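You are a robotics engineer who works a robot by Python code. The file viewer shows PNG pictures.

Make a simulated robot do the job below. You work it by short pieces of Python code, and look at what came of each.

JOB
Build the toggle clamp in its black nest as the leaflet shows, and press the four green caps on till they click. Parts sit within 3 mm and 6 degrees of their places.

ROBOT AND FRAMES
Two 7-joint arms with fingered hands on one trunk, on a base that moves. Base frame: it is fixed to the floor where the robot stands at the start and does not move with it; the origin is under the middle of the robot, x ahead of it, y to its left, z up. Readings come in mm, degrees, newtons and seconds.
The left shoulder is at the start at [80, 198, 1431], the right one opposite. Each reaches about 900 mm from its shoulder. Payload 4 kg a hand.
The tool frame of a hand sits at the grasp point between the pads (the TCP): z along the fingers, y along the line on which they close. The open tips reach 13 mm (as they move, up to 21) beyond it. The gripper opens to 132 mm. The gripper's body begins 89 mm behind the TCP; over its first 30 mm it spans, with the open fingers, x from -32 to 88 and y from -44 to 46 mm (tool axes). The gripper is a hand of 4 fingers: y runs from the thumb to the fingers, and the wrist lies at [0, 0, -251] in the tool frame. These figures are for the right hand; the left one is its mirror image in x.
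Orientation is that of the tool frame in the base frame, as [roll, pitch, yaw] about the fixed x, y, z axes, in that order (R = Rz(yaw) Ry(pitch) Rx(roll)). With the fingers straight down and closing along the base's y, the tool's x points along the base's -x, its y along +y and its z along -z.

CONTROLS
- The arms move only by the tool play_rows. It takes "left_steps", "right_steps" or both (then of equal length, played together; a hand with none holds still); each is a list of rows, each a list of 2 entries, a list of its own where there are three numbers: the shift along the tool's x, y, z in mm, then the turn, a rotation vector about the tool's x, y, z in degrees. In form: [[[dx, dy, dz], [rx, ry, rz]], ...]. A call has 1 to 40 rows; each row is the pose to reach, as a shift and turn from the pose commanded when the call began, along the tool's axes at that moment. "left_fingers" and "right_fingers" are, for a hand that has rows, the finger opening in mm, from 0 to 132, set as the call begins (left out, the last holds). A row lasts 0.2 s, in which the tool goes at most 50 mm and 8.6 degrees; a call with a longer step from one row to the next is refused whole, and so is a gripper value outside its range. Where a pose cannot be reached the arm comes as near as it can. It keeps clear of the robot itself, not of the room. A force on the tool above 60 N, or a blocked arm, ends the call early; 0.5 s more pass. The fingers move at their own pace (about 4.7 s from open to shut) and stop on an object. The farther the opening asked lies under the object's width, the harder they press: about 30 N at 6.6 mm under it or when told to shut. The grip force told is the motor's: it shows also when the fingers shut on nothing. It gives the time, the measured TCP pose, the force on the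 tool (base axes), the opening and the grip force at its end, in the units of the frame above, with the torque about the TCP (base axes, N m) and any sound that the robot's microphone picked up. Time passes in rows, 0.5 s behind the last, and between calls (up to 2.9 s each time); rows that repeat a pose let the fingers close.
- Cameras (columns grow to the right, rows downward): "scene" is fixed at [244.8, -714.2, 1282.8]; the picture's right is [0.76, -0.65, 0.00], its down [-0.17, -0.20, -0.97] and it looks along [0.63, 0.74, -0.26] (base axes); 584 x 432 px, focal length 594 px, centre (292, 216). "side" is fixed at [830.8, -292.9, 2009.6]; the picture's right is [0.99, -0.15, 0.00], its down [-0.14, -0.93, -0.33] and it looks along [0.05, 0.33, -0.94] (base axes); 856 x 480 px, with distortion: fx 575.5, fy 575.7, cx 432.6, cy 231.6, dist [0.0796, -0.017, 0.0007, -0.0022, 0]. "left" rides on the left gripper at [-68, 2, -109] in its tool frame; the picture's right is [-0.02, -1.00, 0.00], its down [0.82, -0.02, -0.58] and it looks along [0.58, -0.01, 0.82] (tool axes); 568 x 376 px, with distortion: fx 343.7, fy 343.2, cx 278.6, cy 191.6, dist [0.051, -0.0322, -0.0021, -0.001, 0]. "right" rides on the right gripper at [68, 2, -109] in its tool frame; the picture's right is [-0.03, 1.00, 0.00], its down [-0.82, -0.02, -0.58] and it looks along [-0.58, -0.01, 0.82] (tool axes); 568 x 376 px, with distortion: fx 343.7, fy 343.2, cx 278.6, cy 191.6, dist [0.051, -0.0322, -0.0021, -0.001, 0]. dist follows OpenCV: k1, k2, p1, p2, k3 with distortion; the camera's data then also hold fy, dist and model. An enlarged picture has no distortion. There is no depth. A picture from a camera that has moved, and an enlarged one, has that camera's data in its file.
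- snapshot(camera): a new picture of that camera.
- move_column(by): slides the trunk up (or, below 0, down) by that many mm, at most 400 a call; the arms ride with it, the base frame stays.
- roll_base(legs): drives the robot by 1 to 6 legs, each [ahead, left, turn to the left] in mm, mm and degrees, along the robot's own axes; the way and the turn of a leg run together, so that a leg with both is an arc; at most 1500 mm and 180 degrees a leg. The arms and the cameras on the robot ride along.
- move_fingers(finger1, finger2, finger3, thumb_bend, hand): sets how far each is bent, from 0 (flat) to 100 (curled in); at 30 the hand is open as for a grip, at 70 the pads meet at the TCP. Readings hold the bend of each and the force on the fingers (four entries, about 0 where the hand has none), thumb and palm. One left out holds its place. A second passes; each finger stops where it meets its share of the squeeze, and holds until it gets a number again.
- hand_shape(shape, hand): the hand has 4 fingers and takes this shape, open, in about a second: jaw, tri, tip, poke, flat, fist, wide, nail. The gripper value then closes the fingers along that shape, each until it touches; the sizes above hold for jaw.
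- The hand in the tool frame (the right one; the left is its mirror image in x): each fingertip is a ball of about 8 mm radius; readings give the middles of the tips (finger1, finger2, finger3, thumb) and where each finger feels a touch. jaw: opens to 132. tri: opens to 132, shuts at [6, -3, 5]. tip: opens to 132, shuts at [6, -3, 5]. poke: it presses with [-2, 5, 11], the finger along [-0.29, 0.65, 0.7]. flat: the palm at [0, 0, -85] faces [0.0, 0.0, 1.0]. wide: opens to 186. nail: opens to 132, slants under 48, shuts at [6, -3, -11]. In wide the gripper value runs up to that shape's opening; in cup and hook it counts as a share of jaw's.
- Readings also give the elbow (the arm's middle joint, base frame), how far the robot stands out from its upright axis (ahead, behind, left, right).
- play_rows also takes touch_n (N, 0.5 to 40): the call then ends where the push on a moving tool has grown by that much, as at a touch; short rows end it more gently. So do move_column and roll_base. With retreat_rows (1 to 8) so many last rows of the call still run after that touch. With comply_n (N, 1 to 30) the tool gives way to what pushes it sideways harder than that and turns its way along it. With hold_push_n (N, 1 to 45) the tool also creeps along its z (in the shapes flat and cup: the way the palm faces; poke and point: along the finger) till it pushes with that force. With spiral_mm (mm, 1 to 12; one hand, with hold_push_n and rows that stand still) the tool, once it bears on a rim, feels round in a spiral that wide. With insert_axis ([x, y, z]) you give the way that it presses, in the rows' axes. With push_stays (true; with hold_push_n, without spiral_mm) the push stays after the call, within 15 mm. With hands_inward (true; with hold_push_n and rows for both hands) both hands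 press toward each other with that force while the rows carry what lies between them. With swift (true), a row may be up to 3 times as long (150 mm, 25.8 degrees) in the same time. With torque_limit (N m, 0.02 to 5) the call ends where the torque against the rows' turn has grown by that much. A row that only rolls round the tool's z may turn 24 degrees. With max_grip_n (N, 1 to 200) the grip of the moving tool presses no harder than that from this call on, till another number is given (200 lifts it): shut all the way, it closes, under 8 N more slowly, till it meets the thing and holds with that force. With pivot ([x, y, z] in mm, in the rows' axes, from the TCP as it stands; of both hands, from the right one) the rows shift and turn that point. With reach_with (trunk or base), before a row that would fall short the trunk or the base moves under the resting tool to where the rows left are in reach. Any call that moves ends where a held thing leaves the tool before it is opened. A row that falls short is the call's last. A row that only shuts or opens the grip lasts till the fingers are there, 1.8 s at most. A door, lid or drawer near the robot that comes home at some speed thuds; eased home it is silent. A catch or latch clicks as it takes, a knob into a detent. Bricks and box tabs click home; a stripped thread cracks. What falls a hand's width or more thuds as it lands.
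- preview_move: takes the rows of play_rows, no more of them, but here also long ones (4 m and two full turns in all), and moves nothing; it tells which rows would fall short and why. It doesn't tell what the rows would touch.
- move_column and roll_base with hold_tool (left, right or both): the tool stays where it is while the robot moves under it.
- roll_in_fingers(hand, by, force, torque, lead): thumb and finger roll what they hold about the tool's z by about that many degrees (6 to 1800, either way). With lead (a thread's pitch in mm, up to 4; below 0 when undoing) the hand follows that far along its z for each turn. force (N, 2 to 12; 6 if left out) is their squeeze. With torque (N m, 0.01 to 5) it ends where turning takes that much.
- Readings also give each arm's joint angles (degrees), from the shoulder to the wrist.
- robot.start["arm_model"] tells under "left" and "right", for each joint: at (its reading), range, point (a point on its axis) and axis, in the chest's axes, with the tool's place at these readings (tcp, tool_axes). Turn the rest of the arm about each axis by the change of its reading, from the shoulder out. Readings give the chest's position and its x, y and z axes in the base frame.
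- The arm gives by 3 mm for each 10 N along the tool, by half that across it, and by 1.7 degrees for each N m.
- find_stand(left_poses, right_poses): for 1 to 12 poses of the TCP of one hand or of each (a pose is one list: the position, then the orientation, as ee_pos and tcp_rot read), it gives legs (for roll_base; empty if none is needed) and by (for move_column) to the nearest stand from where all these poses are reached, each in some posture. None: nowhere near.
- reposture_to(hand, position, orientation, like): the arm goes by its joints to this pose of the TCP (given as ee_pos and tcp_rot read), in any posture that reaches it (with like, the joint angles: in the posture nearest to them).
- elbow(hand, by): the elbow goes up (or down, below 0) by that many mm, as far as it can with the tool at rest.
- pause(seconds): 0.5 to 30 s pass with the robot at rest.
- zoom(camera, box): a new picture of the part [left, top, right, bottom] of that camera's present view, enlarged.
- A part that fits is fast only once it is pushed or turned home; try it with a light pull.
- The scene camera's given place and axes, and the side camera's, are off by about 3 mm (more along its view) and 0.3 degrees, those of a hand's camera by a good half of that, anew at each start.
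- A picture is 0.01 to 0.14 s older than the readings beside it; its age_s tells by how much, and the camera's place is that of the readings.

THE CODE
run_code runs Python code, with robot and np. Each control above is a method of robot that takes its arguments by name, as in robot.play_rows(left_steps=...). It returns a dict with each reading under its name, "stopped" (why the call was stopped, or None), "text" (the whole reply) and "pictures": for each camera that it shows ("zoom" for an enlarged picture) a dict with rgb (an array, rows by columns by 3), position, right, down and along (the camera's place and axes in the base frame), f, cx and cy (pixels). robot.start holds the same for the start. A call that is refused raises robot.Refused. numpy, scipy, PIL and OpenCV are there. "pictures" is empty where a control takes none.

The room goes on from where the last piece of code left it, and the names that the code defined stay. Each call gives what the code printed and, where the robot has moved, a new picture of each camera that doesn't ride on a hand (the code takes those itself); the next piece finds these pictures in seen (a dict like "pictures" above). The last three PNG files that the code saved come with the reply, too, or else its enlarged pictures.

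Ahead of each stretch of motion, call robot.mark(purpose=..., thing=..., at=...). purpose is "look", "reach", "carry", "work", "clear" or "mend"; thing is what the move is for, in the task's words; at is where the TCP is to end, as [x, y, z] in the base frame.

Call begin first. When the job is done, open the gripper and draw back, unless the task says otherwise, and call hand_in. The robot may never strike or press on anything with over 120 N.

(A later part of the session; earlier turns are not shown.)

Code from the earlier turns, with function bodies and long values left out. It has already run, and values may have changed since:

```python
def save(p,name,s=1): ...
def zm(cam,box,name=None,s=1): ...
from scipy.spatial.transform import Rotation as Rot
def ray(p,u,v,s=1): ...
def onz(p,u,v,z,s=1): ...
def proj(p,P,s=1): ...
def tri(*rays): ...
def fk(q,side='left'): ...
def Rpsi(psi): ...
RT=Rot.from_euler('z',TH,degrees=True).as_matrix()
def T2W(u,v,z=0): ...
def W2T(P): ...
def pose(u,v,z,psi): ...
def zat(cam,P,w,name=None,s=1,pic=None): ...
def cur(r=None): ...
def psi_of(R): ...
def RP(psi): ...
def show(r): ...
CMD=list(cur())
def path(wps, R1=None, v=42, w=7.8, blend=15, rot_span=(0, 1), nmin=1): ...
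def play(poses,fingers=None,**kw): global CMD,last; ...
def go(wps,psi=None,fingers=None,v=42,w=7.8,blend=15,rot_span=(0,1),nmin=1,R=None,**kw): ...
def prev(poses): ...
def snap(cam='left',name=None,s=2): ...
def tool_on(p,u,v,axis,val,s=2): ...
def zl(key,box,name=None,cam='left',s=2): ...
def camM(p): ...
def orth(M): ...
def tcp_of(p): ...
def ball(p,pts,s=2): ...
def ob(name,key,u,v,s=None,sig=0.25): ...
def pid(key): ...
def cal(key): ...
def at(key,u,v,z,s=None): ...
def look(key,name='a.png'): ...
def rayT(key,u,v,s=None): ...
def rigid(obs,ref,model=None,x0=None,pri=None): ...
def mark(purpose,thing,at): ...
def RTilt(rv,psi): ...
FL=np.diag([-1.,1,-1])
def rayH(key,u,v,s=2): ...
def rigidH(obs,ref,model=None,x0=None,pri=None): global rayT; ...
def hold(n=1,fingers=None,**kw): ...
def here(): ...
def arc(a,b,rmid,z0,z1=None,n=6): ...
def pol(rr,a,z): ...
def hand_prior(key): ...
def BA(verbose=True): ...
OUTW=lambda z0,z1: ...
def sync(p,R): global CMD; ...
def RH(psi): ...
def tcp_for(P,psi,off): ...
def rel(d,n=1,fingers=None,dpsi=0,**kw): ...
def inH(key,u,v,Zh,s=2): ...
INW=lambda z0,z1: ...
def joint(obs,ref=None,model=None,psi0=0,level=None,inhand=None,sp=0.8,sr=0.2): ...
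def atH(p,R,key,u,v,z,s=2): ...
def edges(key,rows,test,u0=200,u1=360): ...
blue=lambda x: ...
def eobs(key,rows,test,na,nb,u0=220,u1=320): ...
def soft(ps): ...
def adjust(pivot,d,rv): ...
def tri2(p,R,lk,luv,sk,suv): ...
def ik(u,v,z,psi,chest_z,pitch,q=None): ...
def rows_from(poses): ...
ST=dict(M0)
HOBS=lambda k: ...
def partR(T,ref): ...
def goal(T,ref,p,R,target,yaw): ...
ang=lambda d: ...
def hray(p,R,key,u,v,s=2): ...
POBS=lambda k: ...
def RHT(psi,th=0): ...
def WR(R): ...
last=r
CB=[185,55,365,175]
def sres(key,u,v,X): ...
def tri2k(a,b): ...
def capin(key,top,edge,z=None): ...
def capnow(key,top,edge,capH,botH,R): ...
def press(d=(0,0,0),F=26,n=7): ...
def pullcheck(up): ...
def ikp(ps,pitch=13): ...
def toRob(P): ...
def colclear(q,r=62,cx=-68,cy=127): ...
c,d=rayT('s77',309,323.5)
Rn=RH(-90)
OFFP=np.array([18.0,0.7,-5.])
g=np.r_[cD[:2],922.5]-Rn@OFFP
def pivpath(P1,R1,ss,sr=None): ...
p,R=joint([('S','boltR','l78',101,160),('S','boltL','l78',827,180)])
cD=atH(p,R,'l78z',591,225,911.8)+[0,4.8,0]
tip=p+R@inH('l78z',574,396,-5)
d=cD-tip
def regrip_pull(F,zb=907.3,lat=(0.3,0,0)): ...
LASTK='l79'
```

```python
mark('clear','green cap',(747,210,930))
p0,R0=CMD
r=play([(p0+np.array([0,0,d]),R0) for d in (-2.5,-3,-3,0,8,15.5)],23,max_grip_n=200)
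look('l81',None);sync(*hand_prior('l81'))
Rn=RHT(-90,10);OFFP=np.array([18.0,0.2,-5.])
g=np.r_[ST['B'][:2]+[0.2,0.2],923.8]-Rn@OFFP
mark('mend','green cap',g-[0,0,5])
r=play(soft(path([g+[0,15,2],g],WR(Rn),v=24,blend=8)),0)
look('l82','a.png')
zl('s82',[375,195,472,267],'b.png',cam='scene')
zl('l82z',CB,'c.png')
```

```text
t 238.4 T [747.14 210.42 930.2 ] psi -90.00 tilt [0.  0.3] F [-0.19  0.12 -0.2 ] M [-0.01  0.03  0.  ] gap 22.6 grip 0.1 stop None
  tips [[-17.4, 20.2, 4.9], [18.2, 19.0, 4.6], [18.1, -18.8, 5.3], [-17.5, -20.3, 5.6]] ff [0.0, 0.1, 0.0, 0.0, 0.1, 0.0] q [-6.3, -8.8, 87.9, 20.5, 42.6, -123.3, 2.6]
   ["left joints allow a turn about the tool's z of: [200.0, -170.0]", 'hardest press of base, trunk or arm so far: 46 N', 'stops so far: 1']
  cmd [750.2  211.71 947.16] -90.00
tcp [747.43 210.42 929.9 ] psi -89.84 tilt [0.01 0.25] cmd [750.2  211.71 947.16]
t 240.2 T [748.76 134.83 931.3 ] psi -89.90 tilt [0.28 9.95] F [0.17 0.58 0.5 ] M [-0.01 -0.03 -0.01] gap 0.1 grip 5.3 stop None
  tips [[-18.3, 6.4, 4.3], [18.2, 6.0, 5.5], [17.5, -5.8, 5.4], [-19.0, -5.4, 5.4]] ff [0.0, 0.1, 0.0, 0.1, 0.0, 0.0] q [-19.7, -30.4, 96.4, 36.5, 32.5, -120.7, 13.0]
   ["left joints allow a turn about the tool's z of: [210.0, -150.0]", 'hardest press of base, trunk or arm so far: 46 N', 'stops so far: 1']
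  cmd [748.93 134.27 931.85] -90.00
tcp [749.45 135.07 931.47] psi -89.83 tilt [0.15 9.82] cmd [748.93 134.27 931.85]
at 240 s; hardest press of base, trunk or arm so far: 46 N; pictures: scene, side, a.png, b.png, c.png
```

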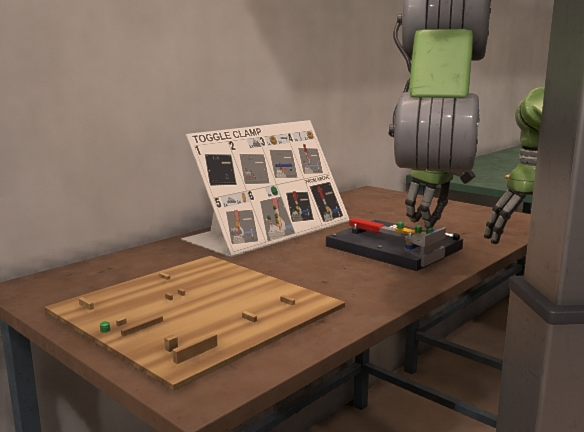

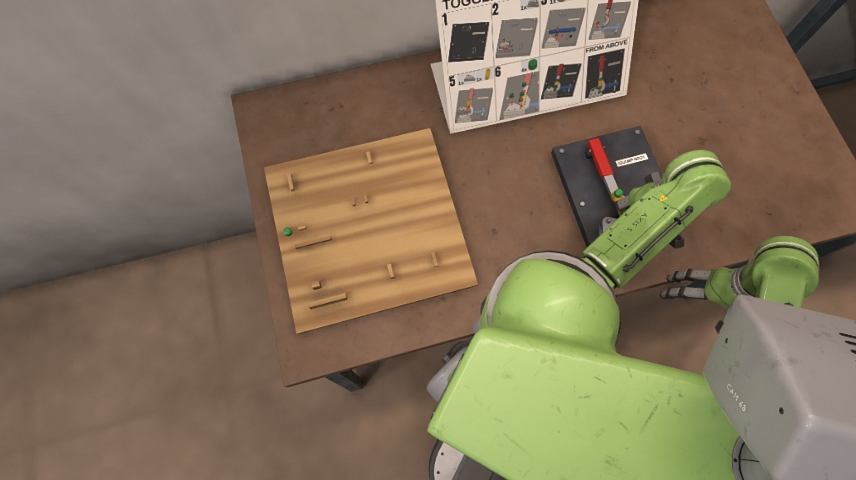

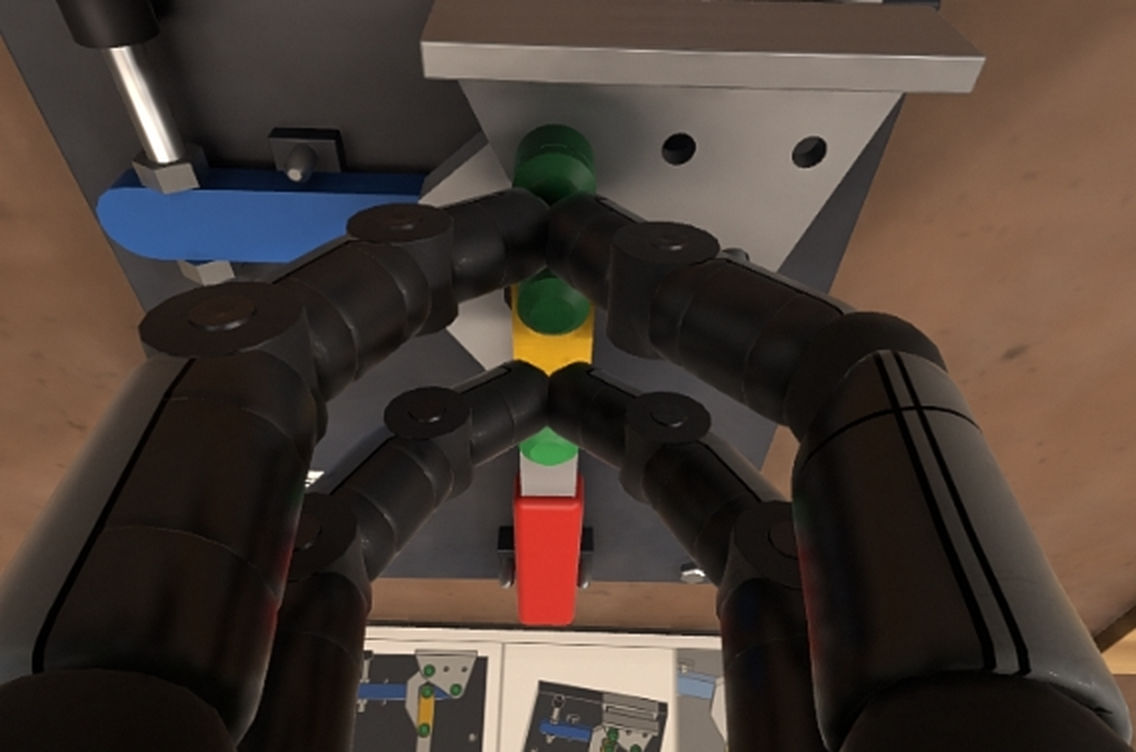

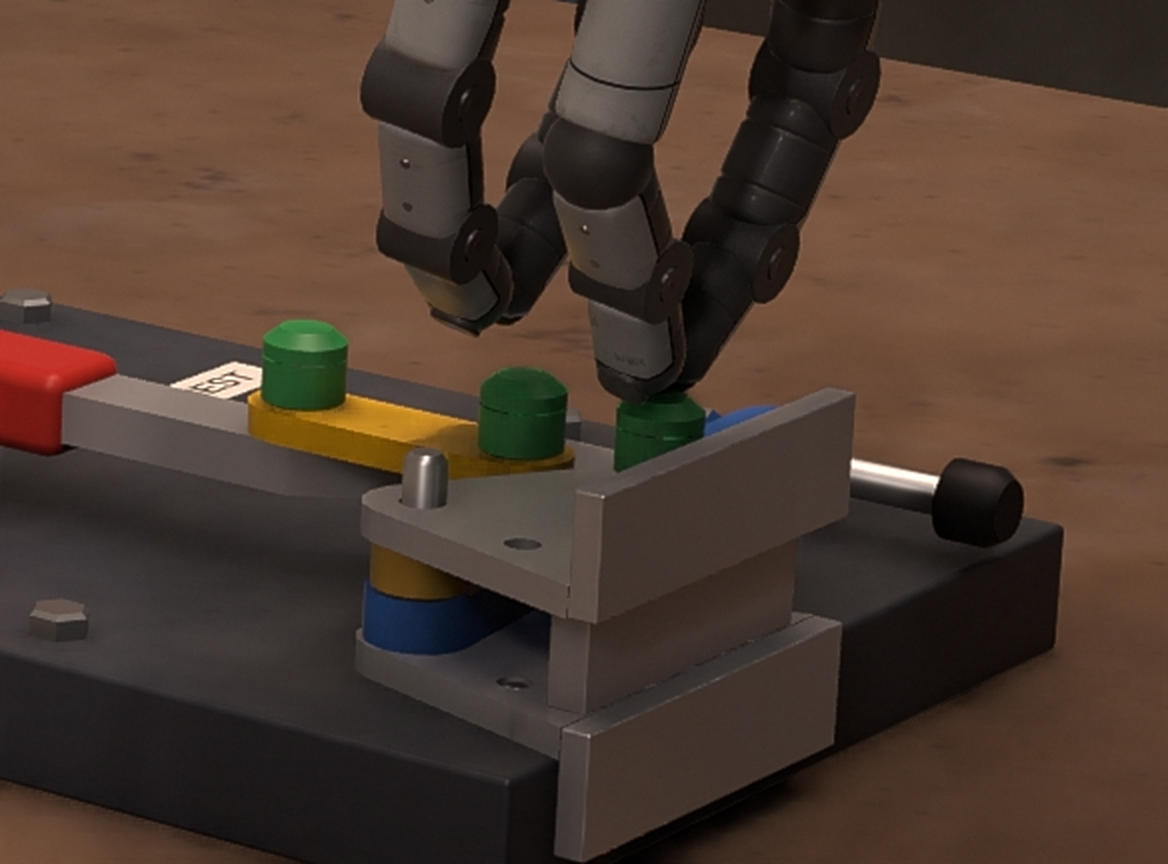

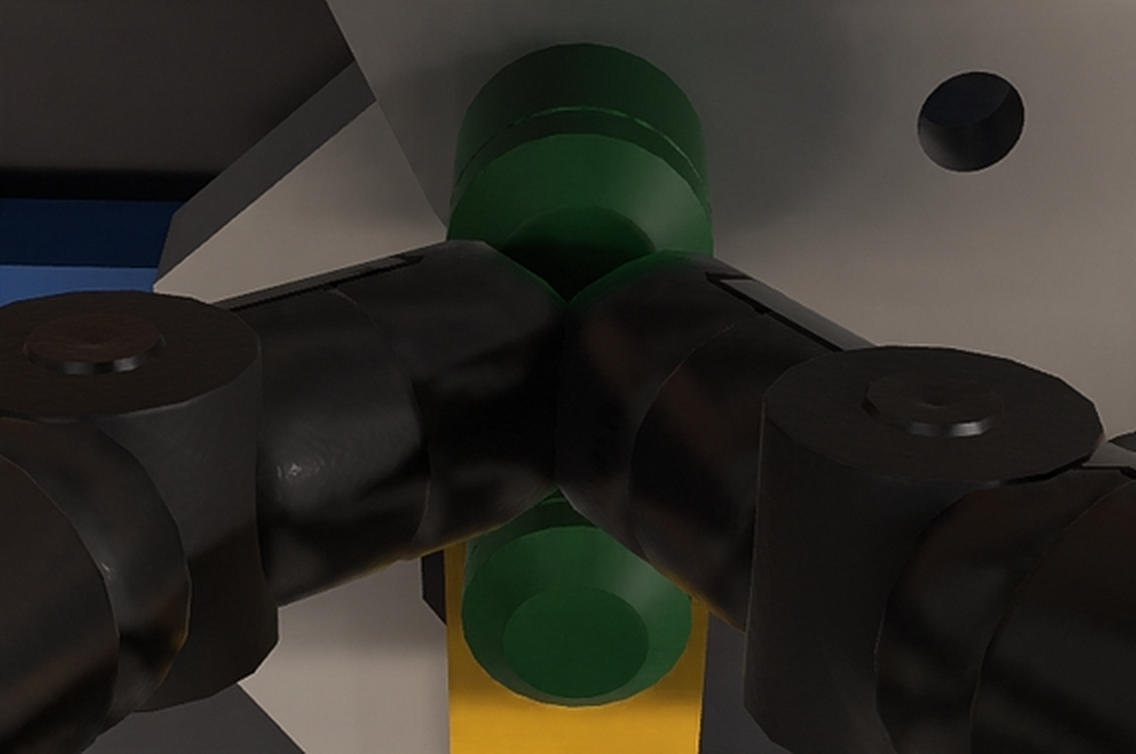

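```python
p,R=joint([('S','na2','l82',296,175),('S','capC','l82z',576,641),('S','ph1','l82z',971,121),('S','ph2','l82',809,152)])
cB=atH(p,R,'l82z',581,208,911.9)+[0,4.8,0];tip=p+R@inH('l82z',562,397,-5)
d=cB-tip;print(cB,tip,d)
def toppress(d,F=30,n=8):
    p0,R0=CMD
    ax=[float(x) for x in R0.T@np.array([0,0,-1.])]
    return play([(p0+RT@np.array([d[0]-0.3,d[1]-0.3,-2]),R0)]*n,hold_push_n=F,insert_axis=ax)
if np.linalg.norm(d[:2])<3: r=toppress(d)
look('l83','a.png')
zl('s83',[375,195,472,267],'b.png',cam='scene')
zl('l83z',CB,'c.png')
```

```text
hand [749.76 133.84 932.21] d [ 0.66 -1.11  0.82  0.02  0.31 -0.02] cmd [748.93 134.27 931.85] res/sig [2.2, 2.9, 1.9, 0.7]
[749.12 116.81 911.9 ] [750.   116.81 924.14] [ -0.87   0.01 -12.24]
t 241.9 T [748.73 134.54 929.6 ] psi -89.80 tilt [0.87 9.46] F [-2.66  0.51 28.8 ] M [-0.56  0.11 -0.02] gap 0.1 grip 4.4 stop None
  tips [[-18.3, 6.4, 4.3], [17.5, 4.8, 5.8], [18.0, -6.3, 6.1], [-19.0, -5.4, 5.4]] ff [16.9, 0.1, 0.1, 0.0, 21.5, 0.0] q [-19.2, -29.7, 95.7, 36.3, 32.8, -119.8, 12.1]
   ['left_mean force: [-1.62, 0.51, 26.78]', 'left_touch: [[-22.3, 3.8, 11.1], -, -, [-20.6, -6.2, 11.6]]', 'right_mean force: [0.23, 0.18, -0.1]', "left joints allow a turn about the tool's z of: [210.0, -160.0]", 'hardest press of base, trunk or arm so far: 46 N', 'stops so far: 1']
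  cmd [748.73 134.54 929.6 ] -89.80
tcp [749.09 134.27 930.6 ] psi -89.83 tilt [0.93 9.51] cmd [748.73 134.54 929.6 ]
at 242 s; hardest press of base, trunk or arm so far: 46 N; pictures: scene, side, a.png, b.png, c.png
```

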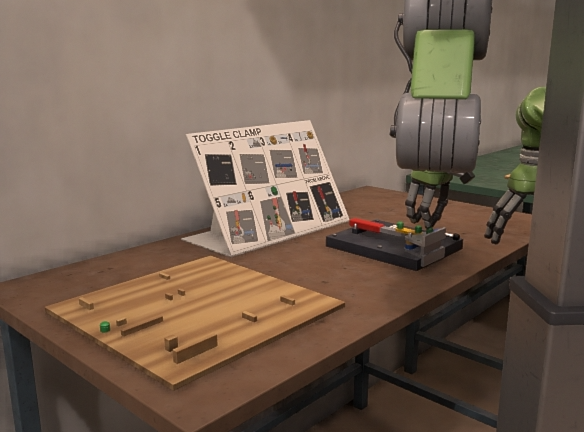

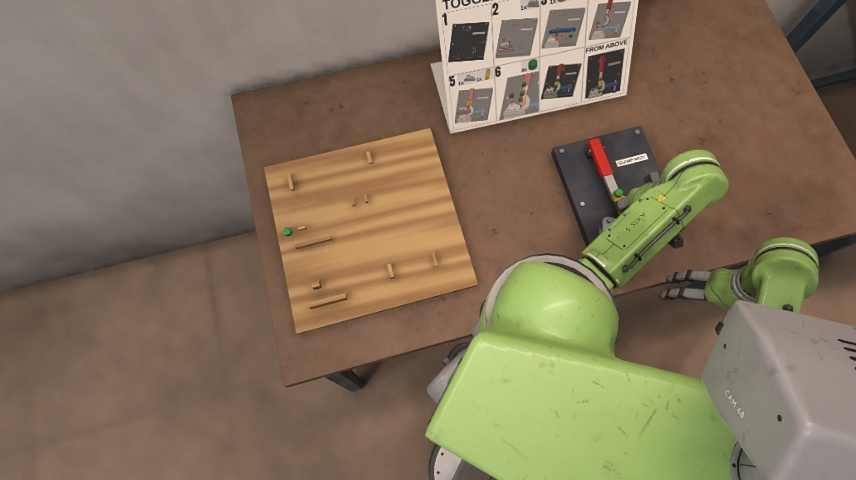

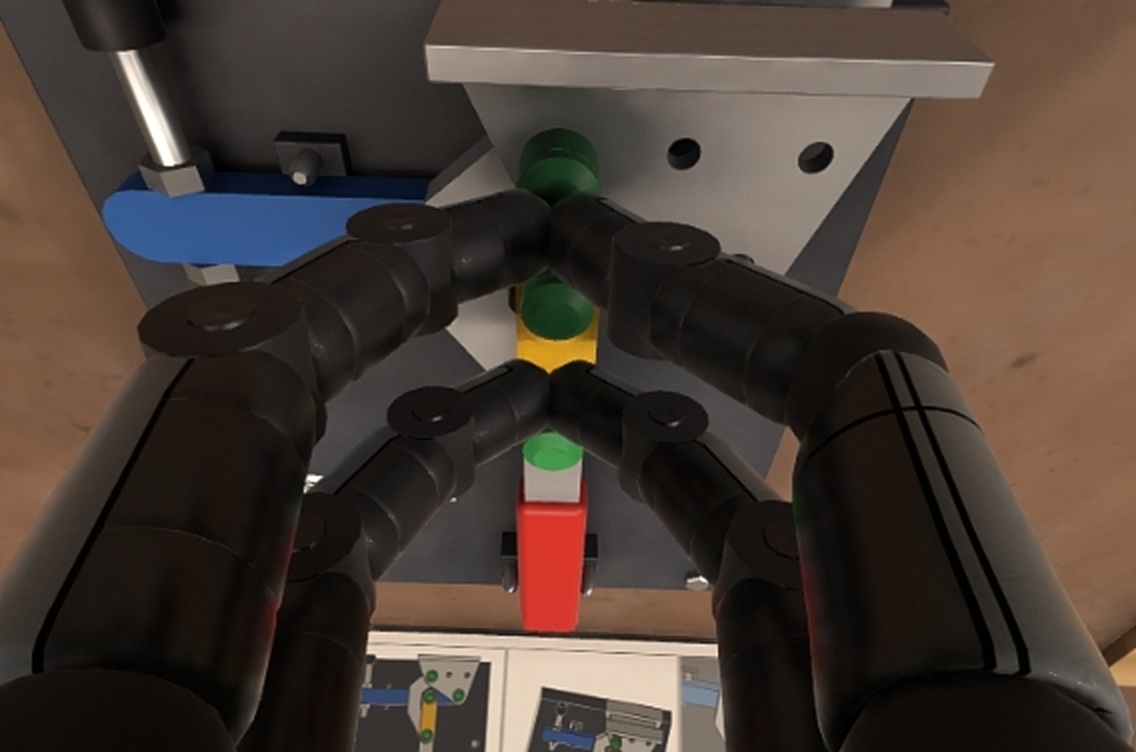

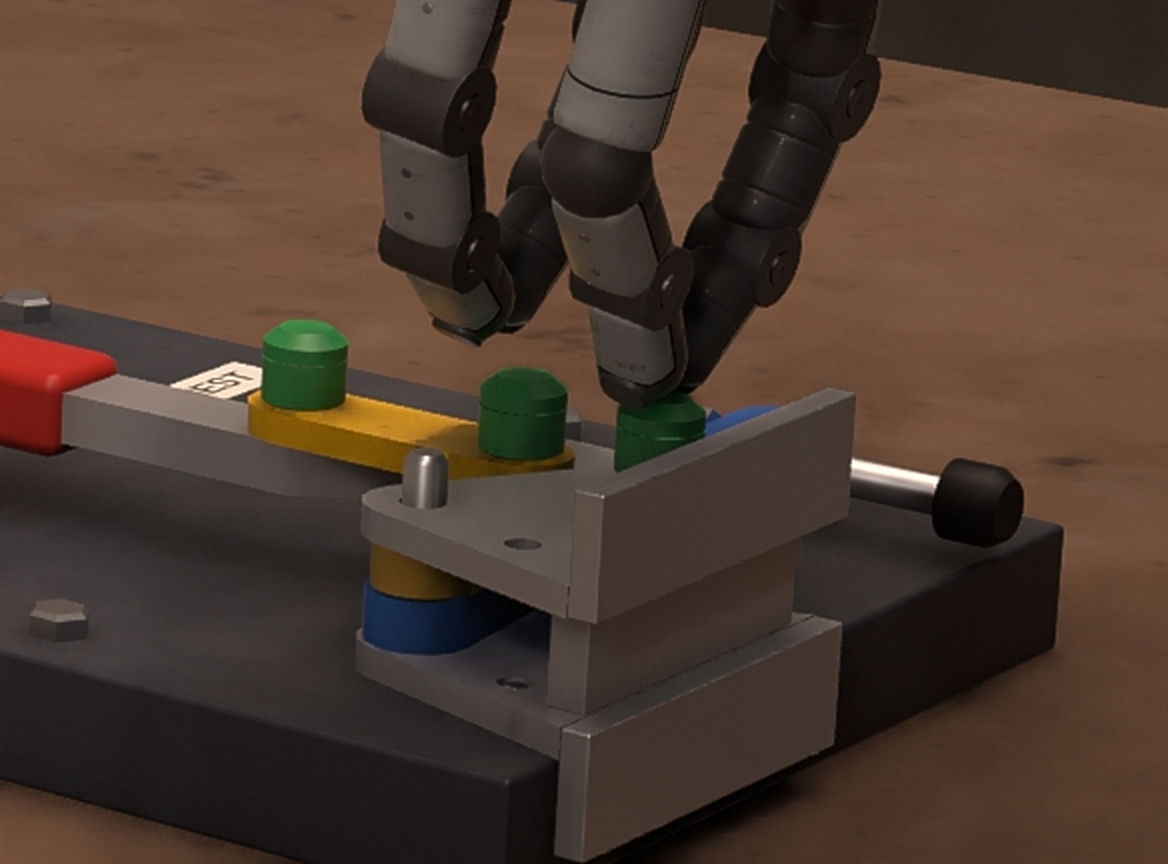

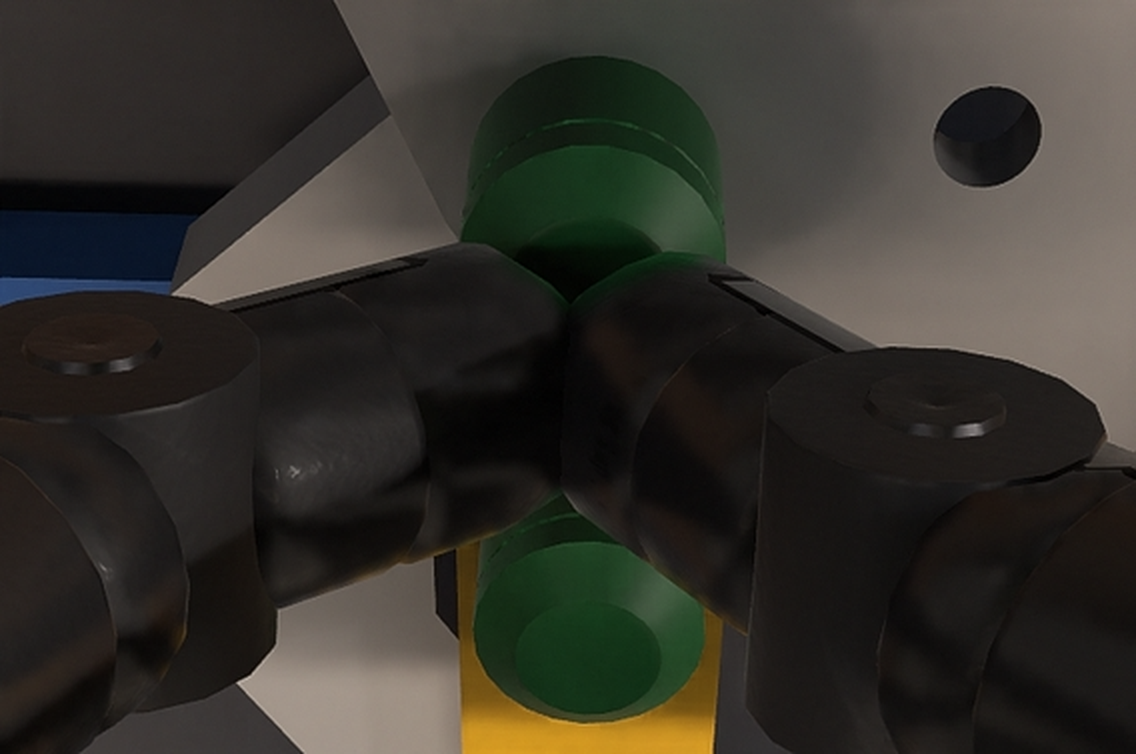

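```python
pr=np.array(last['right_ee_pos']);Rr=Rot.from_euler('xyz',last['right_tcp_rot'],degrees=True).as_matrix()
for x in ([35,82,13],[-35,82,13],[35,-82,13],[-35,-82,13],[35,-82,-60],[-35,-82,-60],[88,0,-109],[0,0,-251]): print(x,W2T(pr+Rr@np.array(x)))
for th in (10,18,20):
    Rn=RHT(-90,th);g=np.r_[ST['B'][:2],908.8]-Rn@OFFP
    print(th,g,'cam',g+Rn@[88,0,109],'wrist',g+Rn@[0,0,251],ikp([(T2W(*g),WR(Rn))],12),colclear(ikp([(T2W(*g),WR(Rn))],12)[0]))
zl('s83z',[390,215,450,245],'b.png',cam='scene')
zm('side',[600,150,800,320],'a.png',1.5)
save(robot.snapshot(camera='right')['pictures']['right'],'c.png',2)
```

```text
[35, 82, 13] [731.3  -42.87 909.83]
[-35, 82, 13] [779.31   8.07 910.08]
[35, -82, 13] [ 850.66 -155.35  910.12]
[-35, -82, 13] [ 898.66 -104.4   910.37]
[35, -82, -60] [ 850.39 -155.44  983.12]
[-35, -82, -60] [ 898.4  -104.5   983.36]
[88, 0, -109] [ 754.18 -137.84 1031.79]
[0, 0, -251] [ 814.02  -73.99 1174.1 ]
10 [748.73 134.07 916.85] cam [ 748.73   28.48 1008.91] wrist [ 748.73   90.48 1164.04] [[ -20.  -28.   90.   40.   32. -120.   13.]] 64.34622382698896
18 [748.73 132.78 919.12] cam [748.73  15.41 995.59] wrist [ 748.73   55.22 1157.83] [[ -24.  -32.   90.   44.   22. -117.   14.]] 72.05937511260704
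20 [748.73 132.41 919.65] cam [748.73  12.44 991.98] wrist [ 748.73   46.57 1155.52] [[ -26.  -33.   90.   45.   20. -116.   15.]] 75.71026179232192
at 242 s; hardest press of base, trunk or arm so far: 46 N; pictures: b.png, a.png, c.png
```

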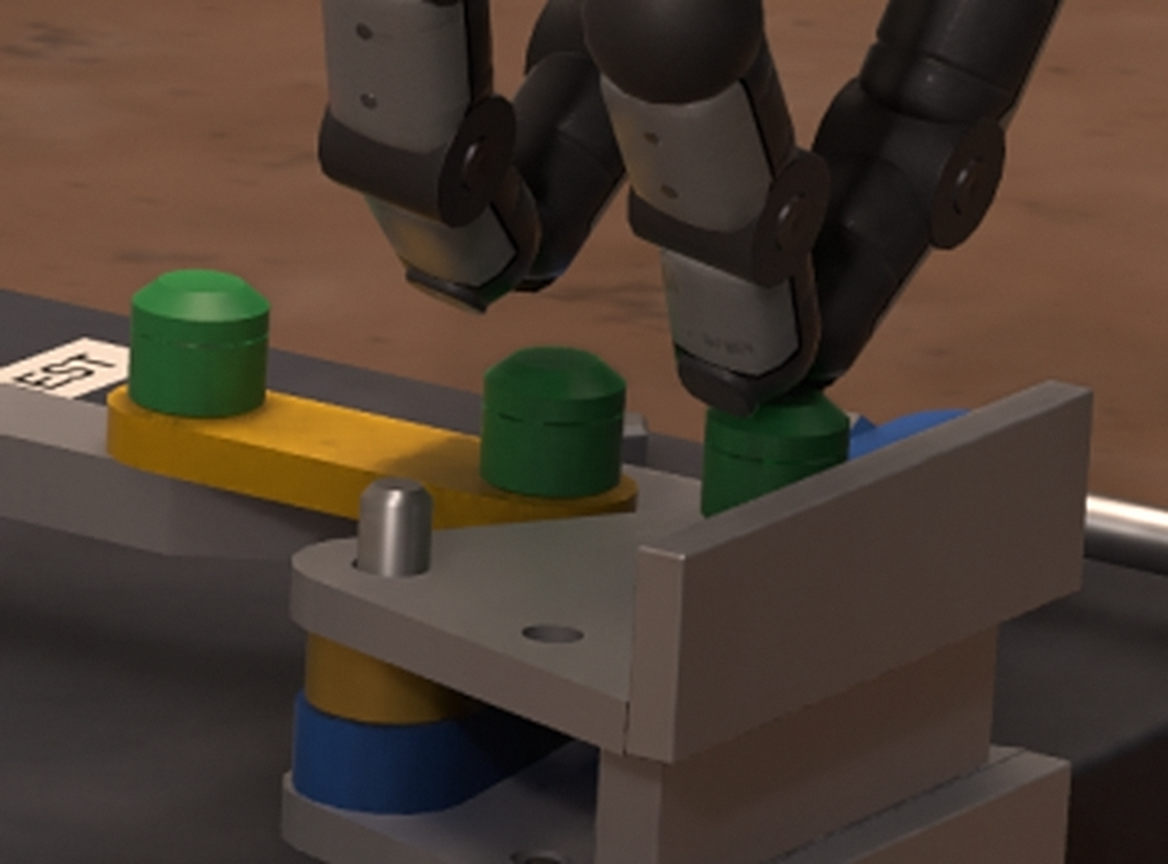

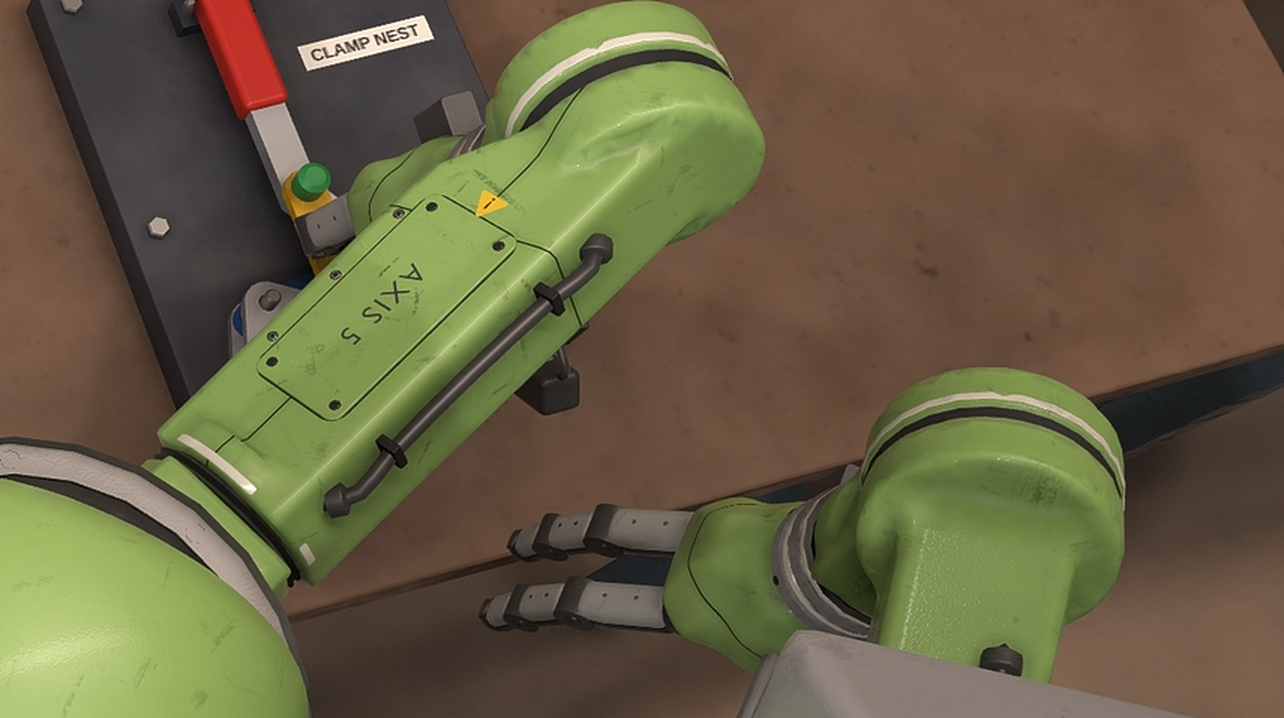

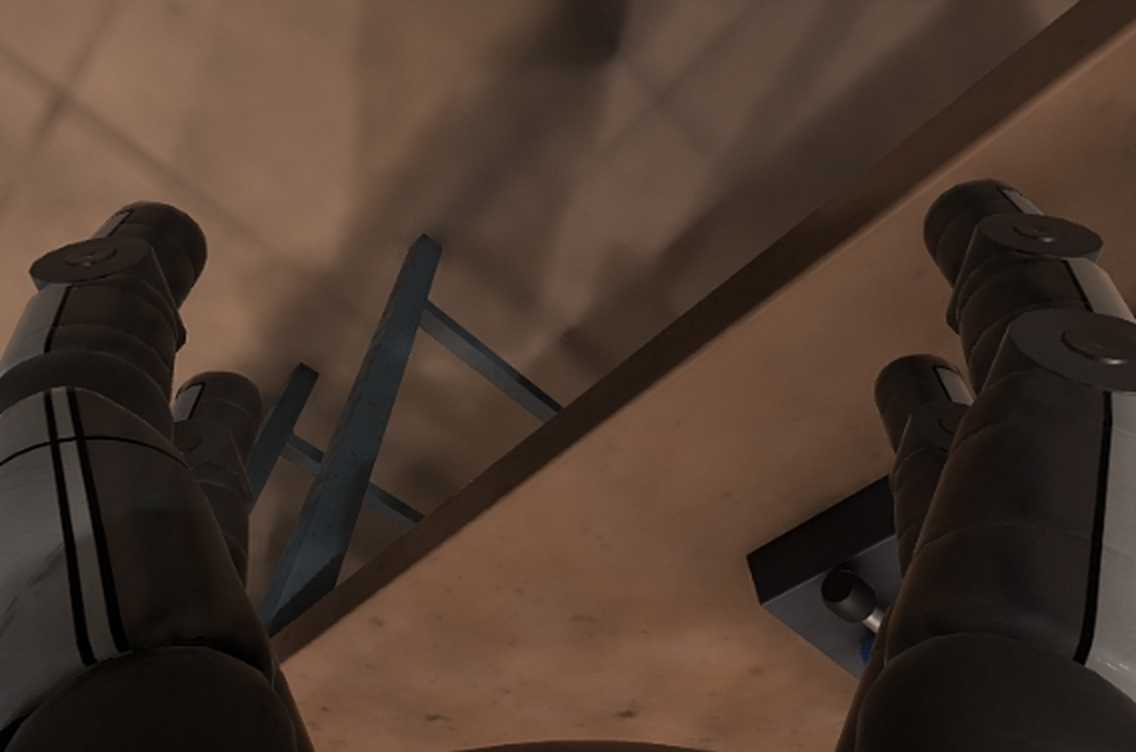

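```python
def ringz(key,u,v,P):
    c,d=rayT(key,u,v);n=d[:2]/np.linalg.norm(d[:2]);X=np.array(P[:2])-8*n
    t=((X-c[:2])@n)/np.linalg.norm(d[:2]);return round(float(c[2]+t*d[2]),2)
print('ring z D,C,B',ringz('s83z',199,342,ST['D']),ringz('s83z',553,422,ST['C']),ringz('s83z',777,465,ST['B']))
p0,R0=CMD
r=play([(p0,R0)]*5,hold_push_n=42,insert_axis=[float(x) for x in R0.T@np.array([0,0,-1.])])
look('l84','a.png')
zl('s84z',[390,215,450,245],'b.png',cam='scene')
```

```text
ring z D,C,B 905.75 905.24 905.91
t 243.1 T [748.73 134.54 929.2 ] psi -90.00 tilt [1.2  9.36] F [-4.72  0.95 41.5 ] M [-0.81  0.18 -0.08] gap 0.1 grip 4.8 stop None
  tips [[-18.3, 6.4, 4.3], [17.5, 4.8, 5.8], [18.0, -6.3, 6.1], [-19.0, -5.4, 5.4]] ff [19.8, 0.0, 0.1, 0.0, 30.1, 0.0] q [-19.0, -29.4, 95.3, 36.2, 32.8, -119.5, 11.8]
   ['left_mean force: [-3.85, 0.43, 38.97]', 'left_touch: [[-21.9, 3.8, 11.9], -, -, [-22.2, -6.5, 12.1]]', 'right_mean force: [0.19, 0.0, -0.27]', "left joints allow a turn about the tool's z of: [190.0, -160.0]", 'hardest press of base, trunk or arm so far: 46 N', 'stops so far: 1']
  cmd [748.73 134.54 929.2 ] -90.00
tcp [750.89 135.4  929.74] psi -89.84 tilt [0.99 9.4 ] cmd [748.73 134.54 929.2 ]
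at 243 s; hardest press of base, trunk or arm so far: 46 N; pictures: scene, side, a.png, b.png
```

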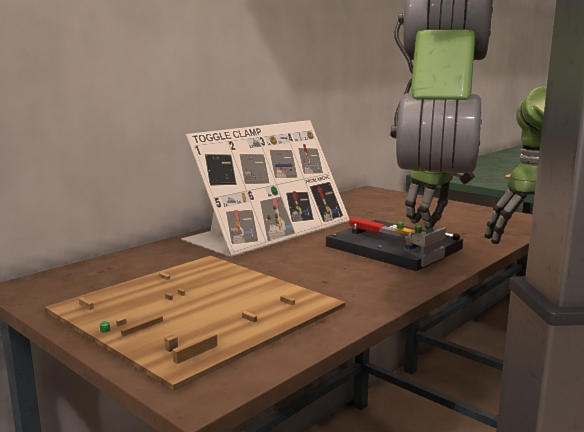

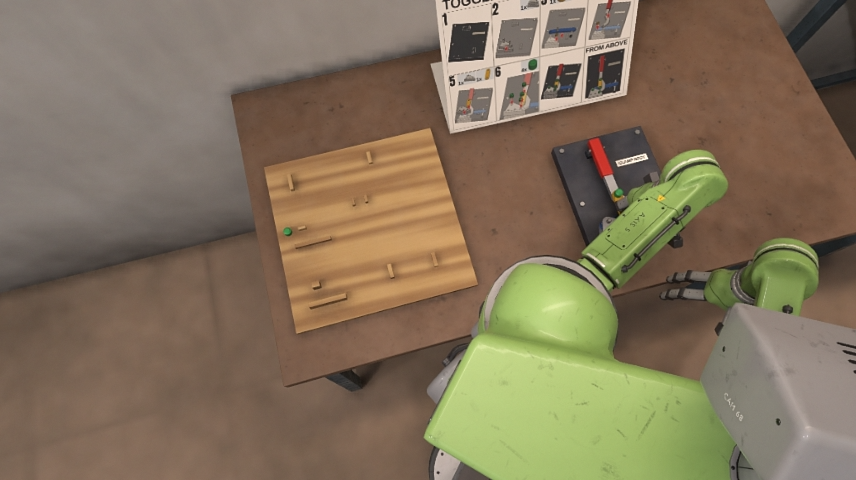

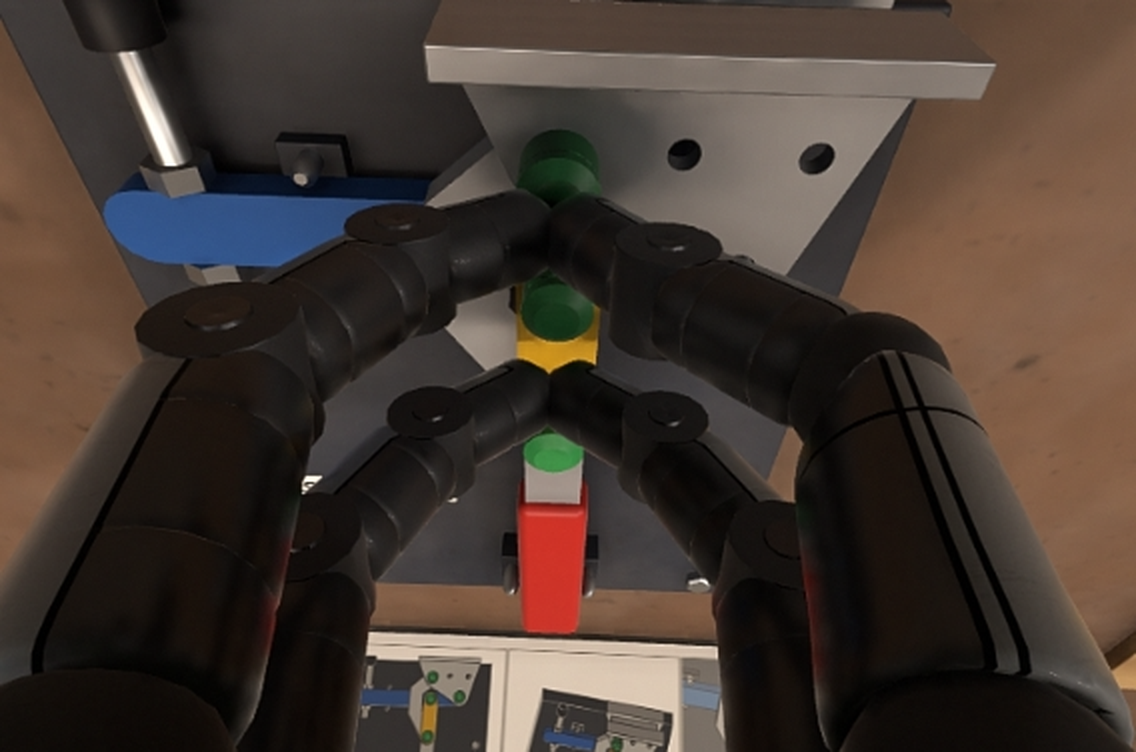

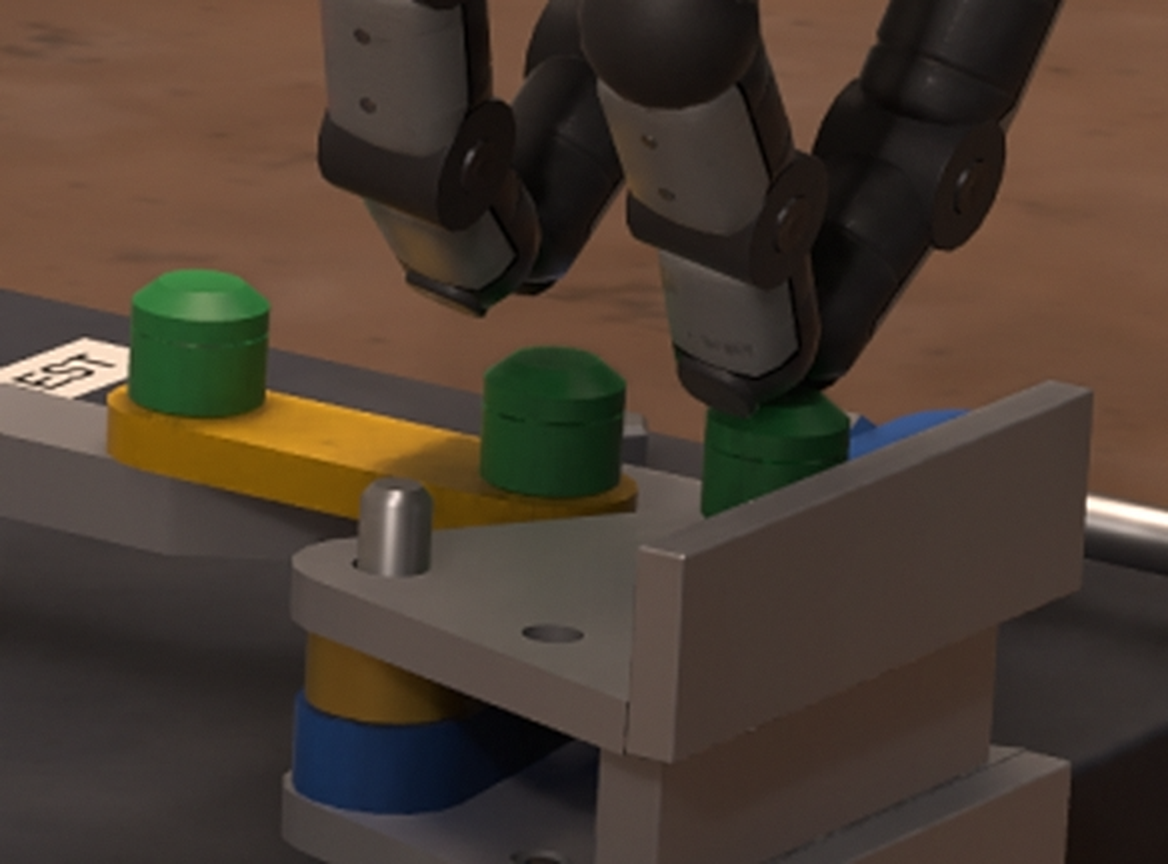

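```python
mark('work','green cap',(748.3,132.5,921))
p0,R0=CMD
r=play([(p0+np.array([0,0,d]),R0) for d in (11,20,24.5)])
look('l85',None);sync(*hand_prior('l85'))
r=play(pivpath(np.r_[ST['B'][:2]+[-0.6,0],915],RHT(-90,20),(0,0,0.1,0.55,1),(0.25,0.6,0.9,1,1)),25)
look('l86','a.png')
zl('s86',[375,195,472,267],'b.png',cam='scene')
zl('l86z',CB,'c.png')
```

```text
t 244.2 T [749.21 135.28 932.5 ] psi -89.90 tilt [0.28 9.65] F [ 1.79 -0.21  1.7 ] M [-0.01 -0.04  0.06] gap 0.1 grip 4.7 stop None
  tips [[-18.5, 6.4, 5.4], [17.5, 4.8, 5.8], [18.0, -6.3, 6.1], [-18.2, -4.3, 5.0]] ff [0.0, 0.1, 0.0, 0.0, 0.0, 0.0] q [-19.5, -30.0, 94.3, 39.2, 33.6, -122.4, 13.7]
   ["left joints allow a turn about the tool's z of: [210.0, -150.0]", 'hardest press of base, trunk or arm so far: 46 N', 'stops so far: 1']
  cmd [748.73 134.54 953.7 ] -90.00
tcp [748.95 134.03 932.35] psi -89.87 tilt [0.33 9.67] cmd [748.73 134.54 953.7 ]
t 245.6 T [746.67 132.46 925.  ] psi -89.90 tilt [-0.33 19.6 ] F [-0.16 -0.49 -0.3 ] M [-0.01  0.03  0.05] gap 25.1 grip 0.1 stop None
  tips [[-17.7, 19.8, 5.5], [18.1, 20.9, 4.2], [18.1, -21.1, 4.8], [-17.7, -19.6, 4.9]] ff [0.0, 0.0, 0.1, 0.1, 0.0, 0.0] q [-26.0, -34.5, 91.7, 45.4, 20.2, -117.0, 15.8]
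   ["left joints allow a turn about the tool's z of: [200.0, -150.0]", 'hardest press of base, trunk or arm so far: 46 N', 'stops so far: 1']
  cmd [748.13 132.41 925.85] -90.00
tcp [747.48 131.1  924.9 ] psi -89.78 tilt [-0.41 19.71] cmd [748.13 132.41 925.85]
at 246 s; hardest press of base, trunk or arm so far: 46 N; pictures: scene, side, a.png, b.png, c.png
```

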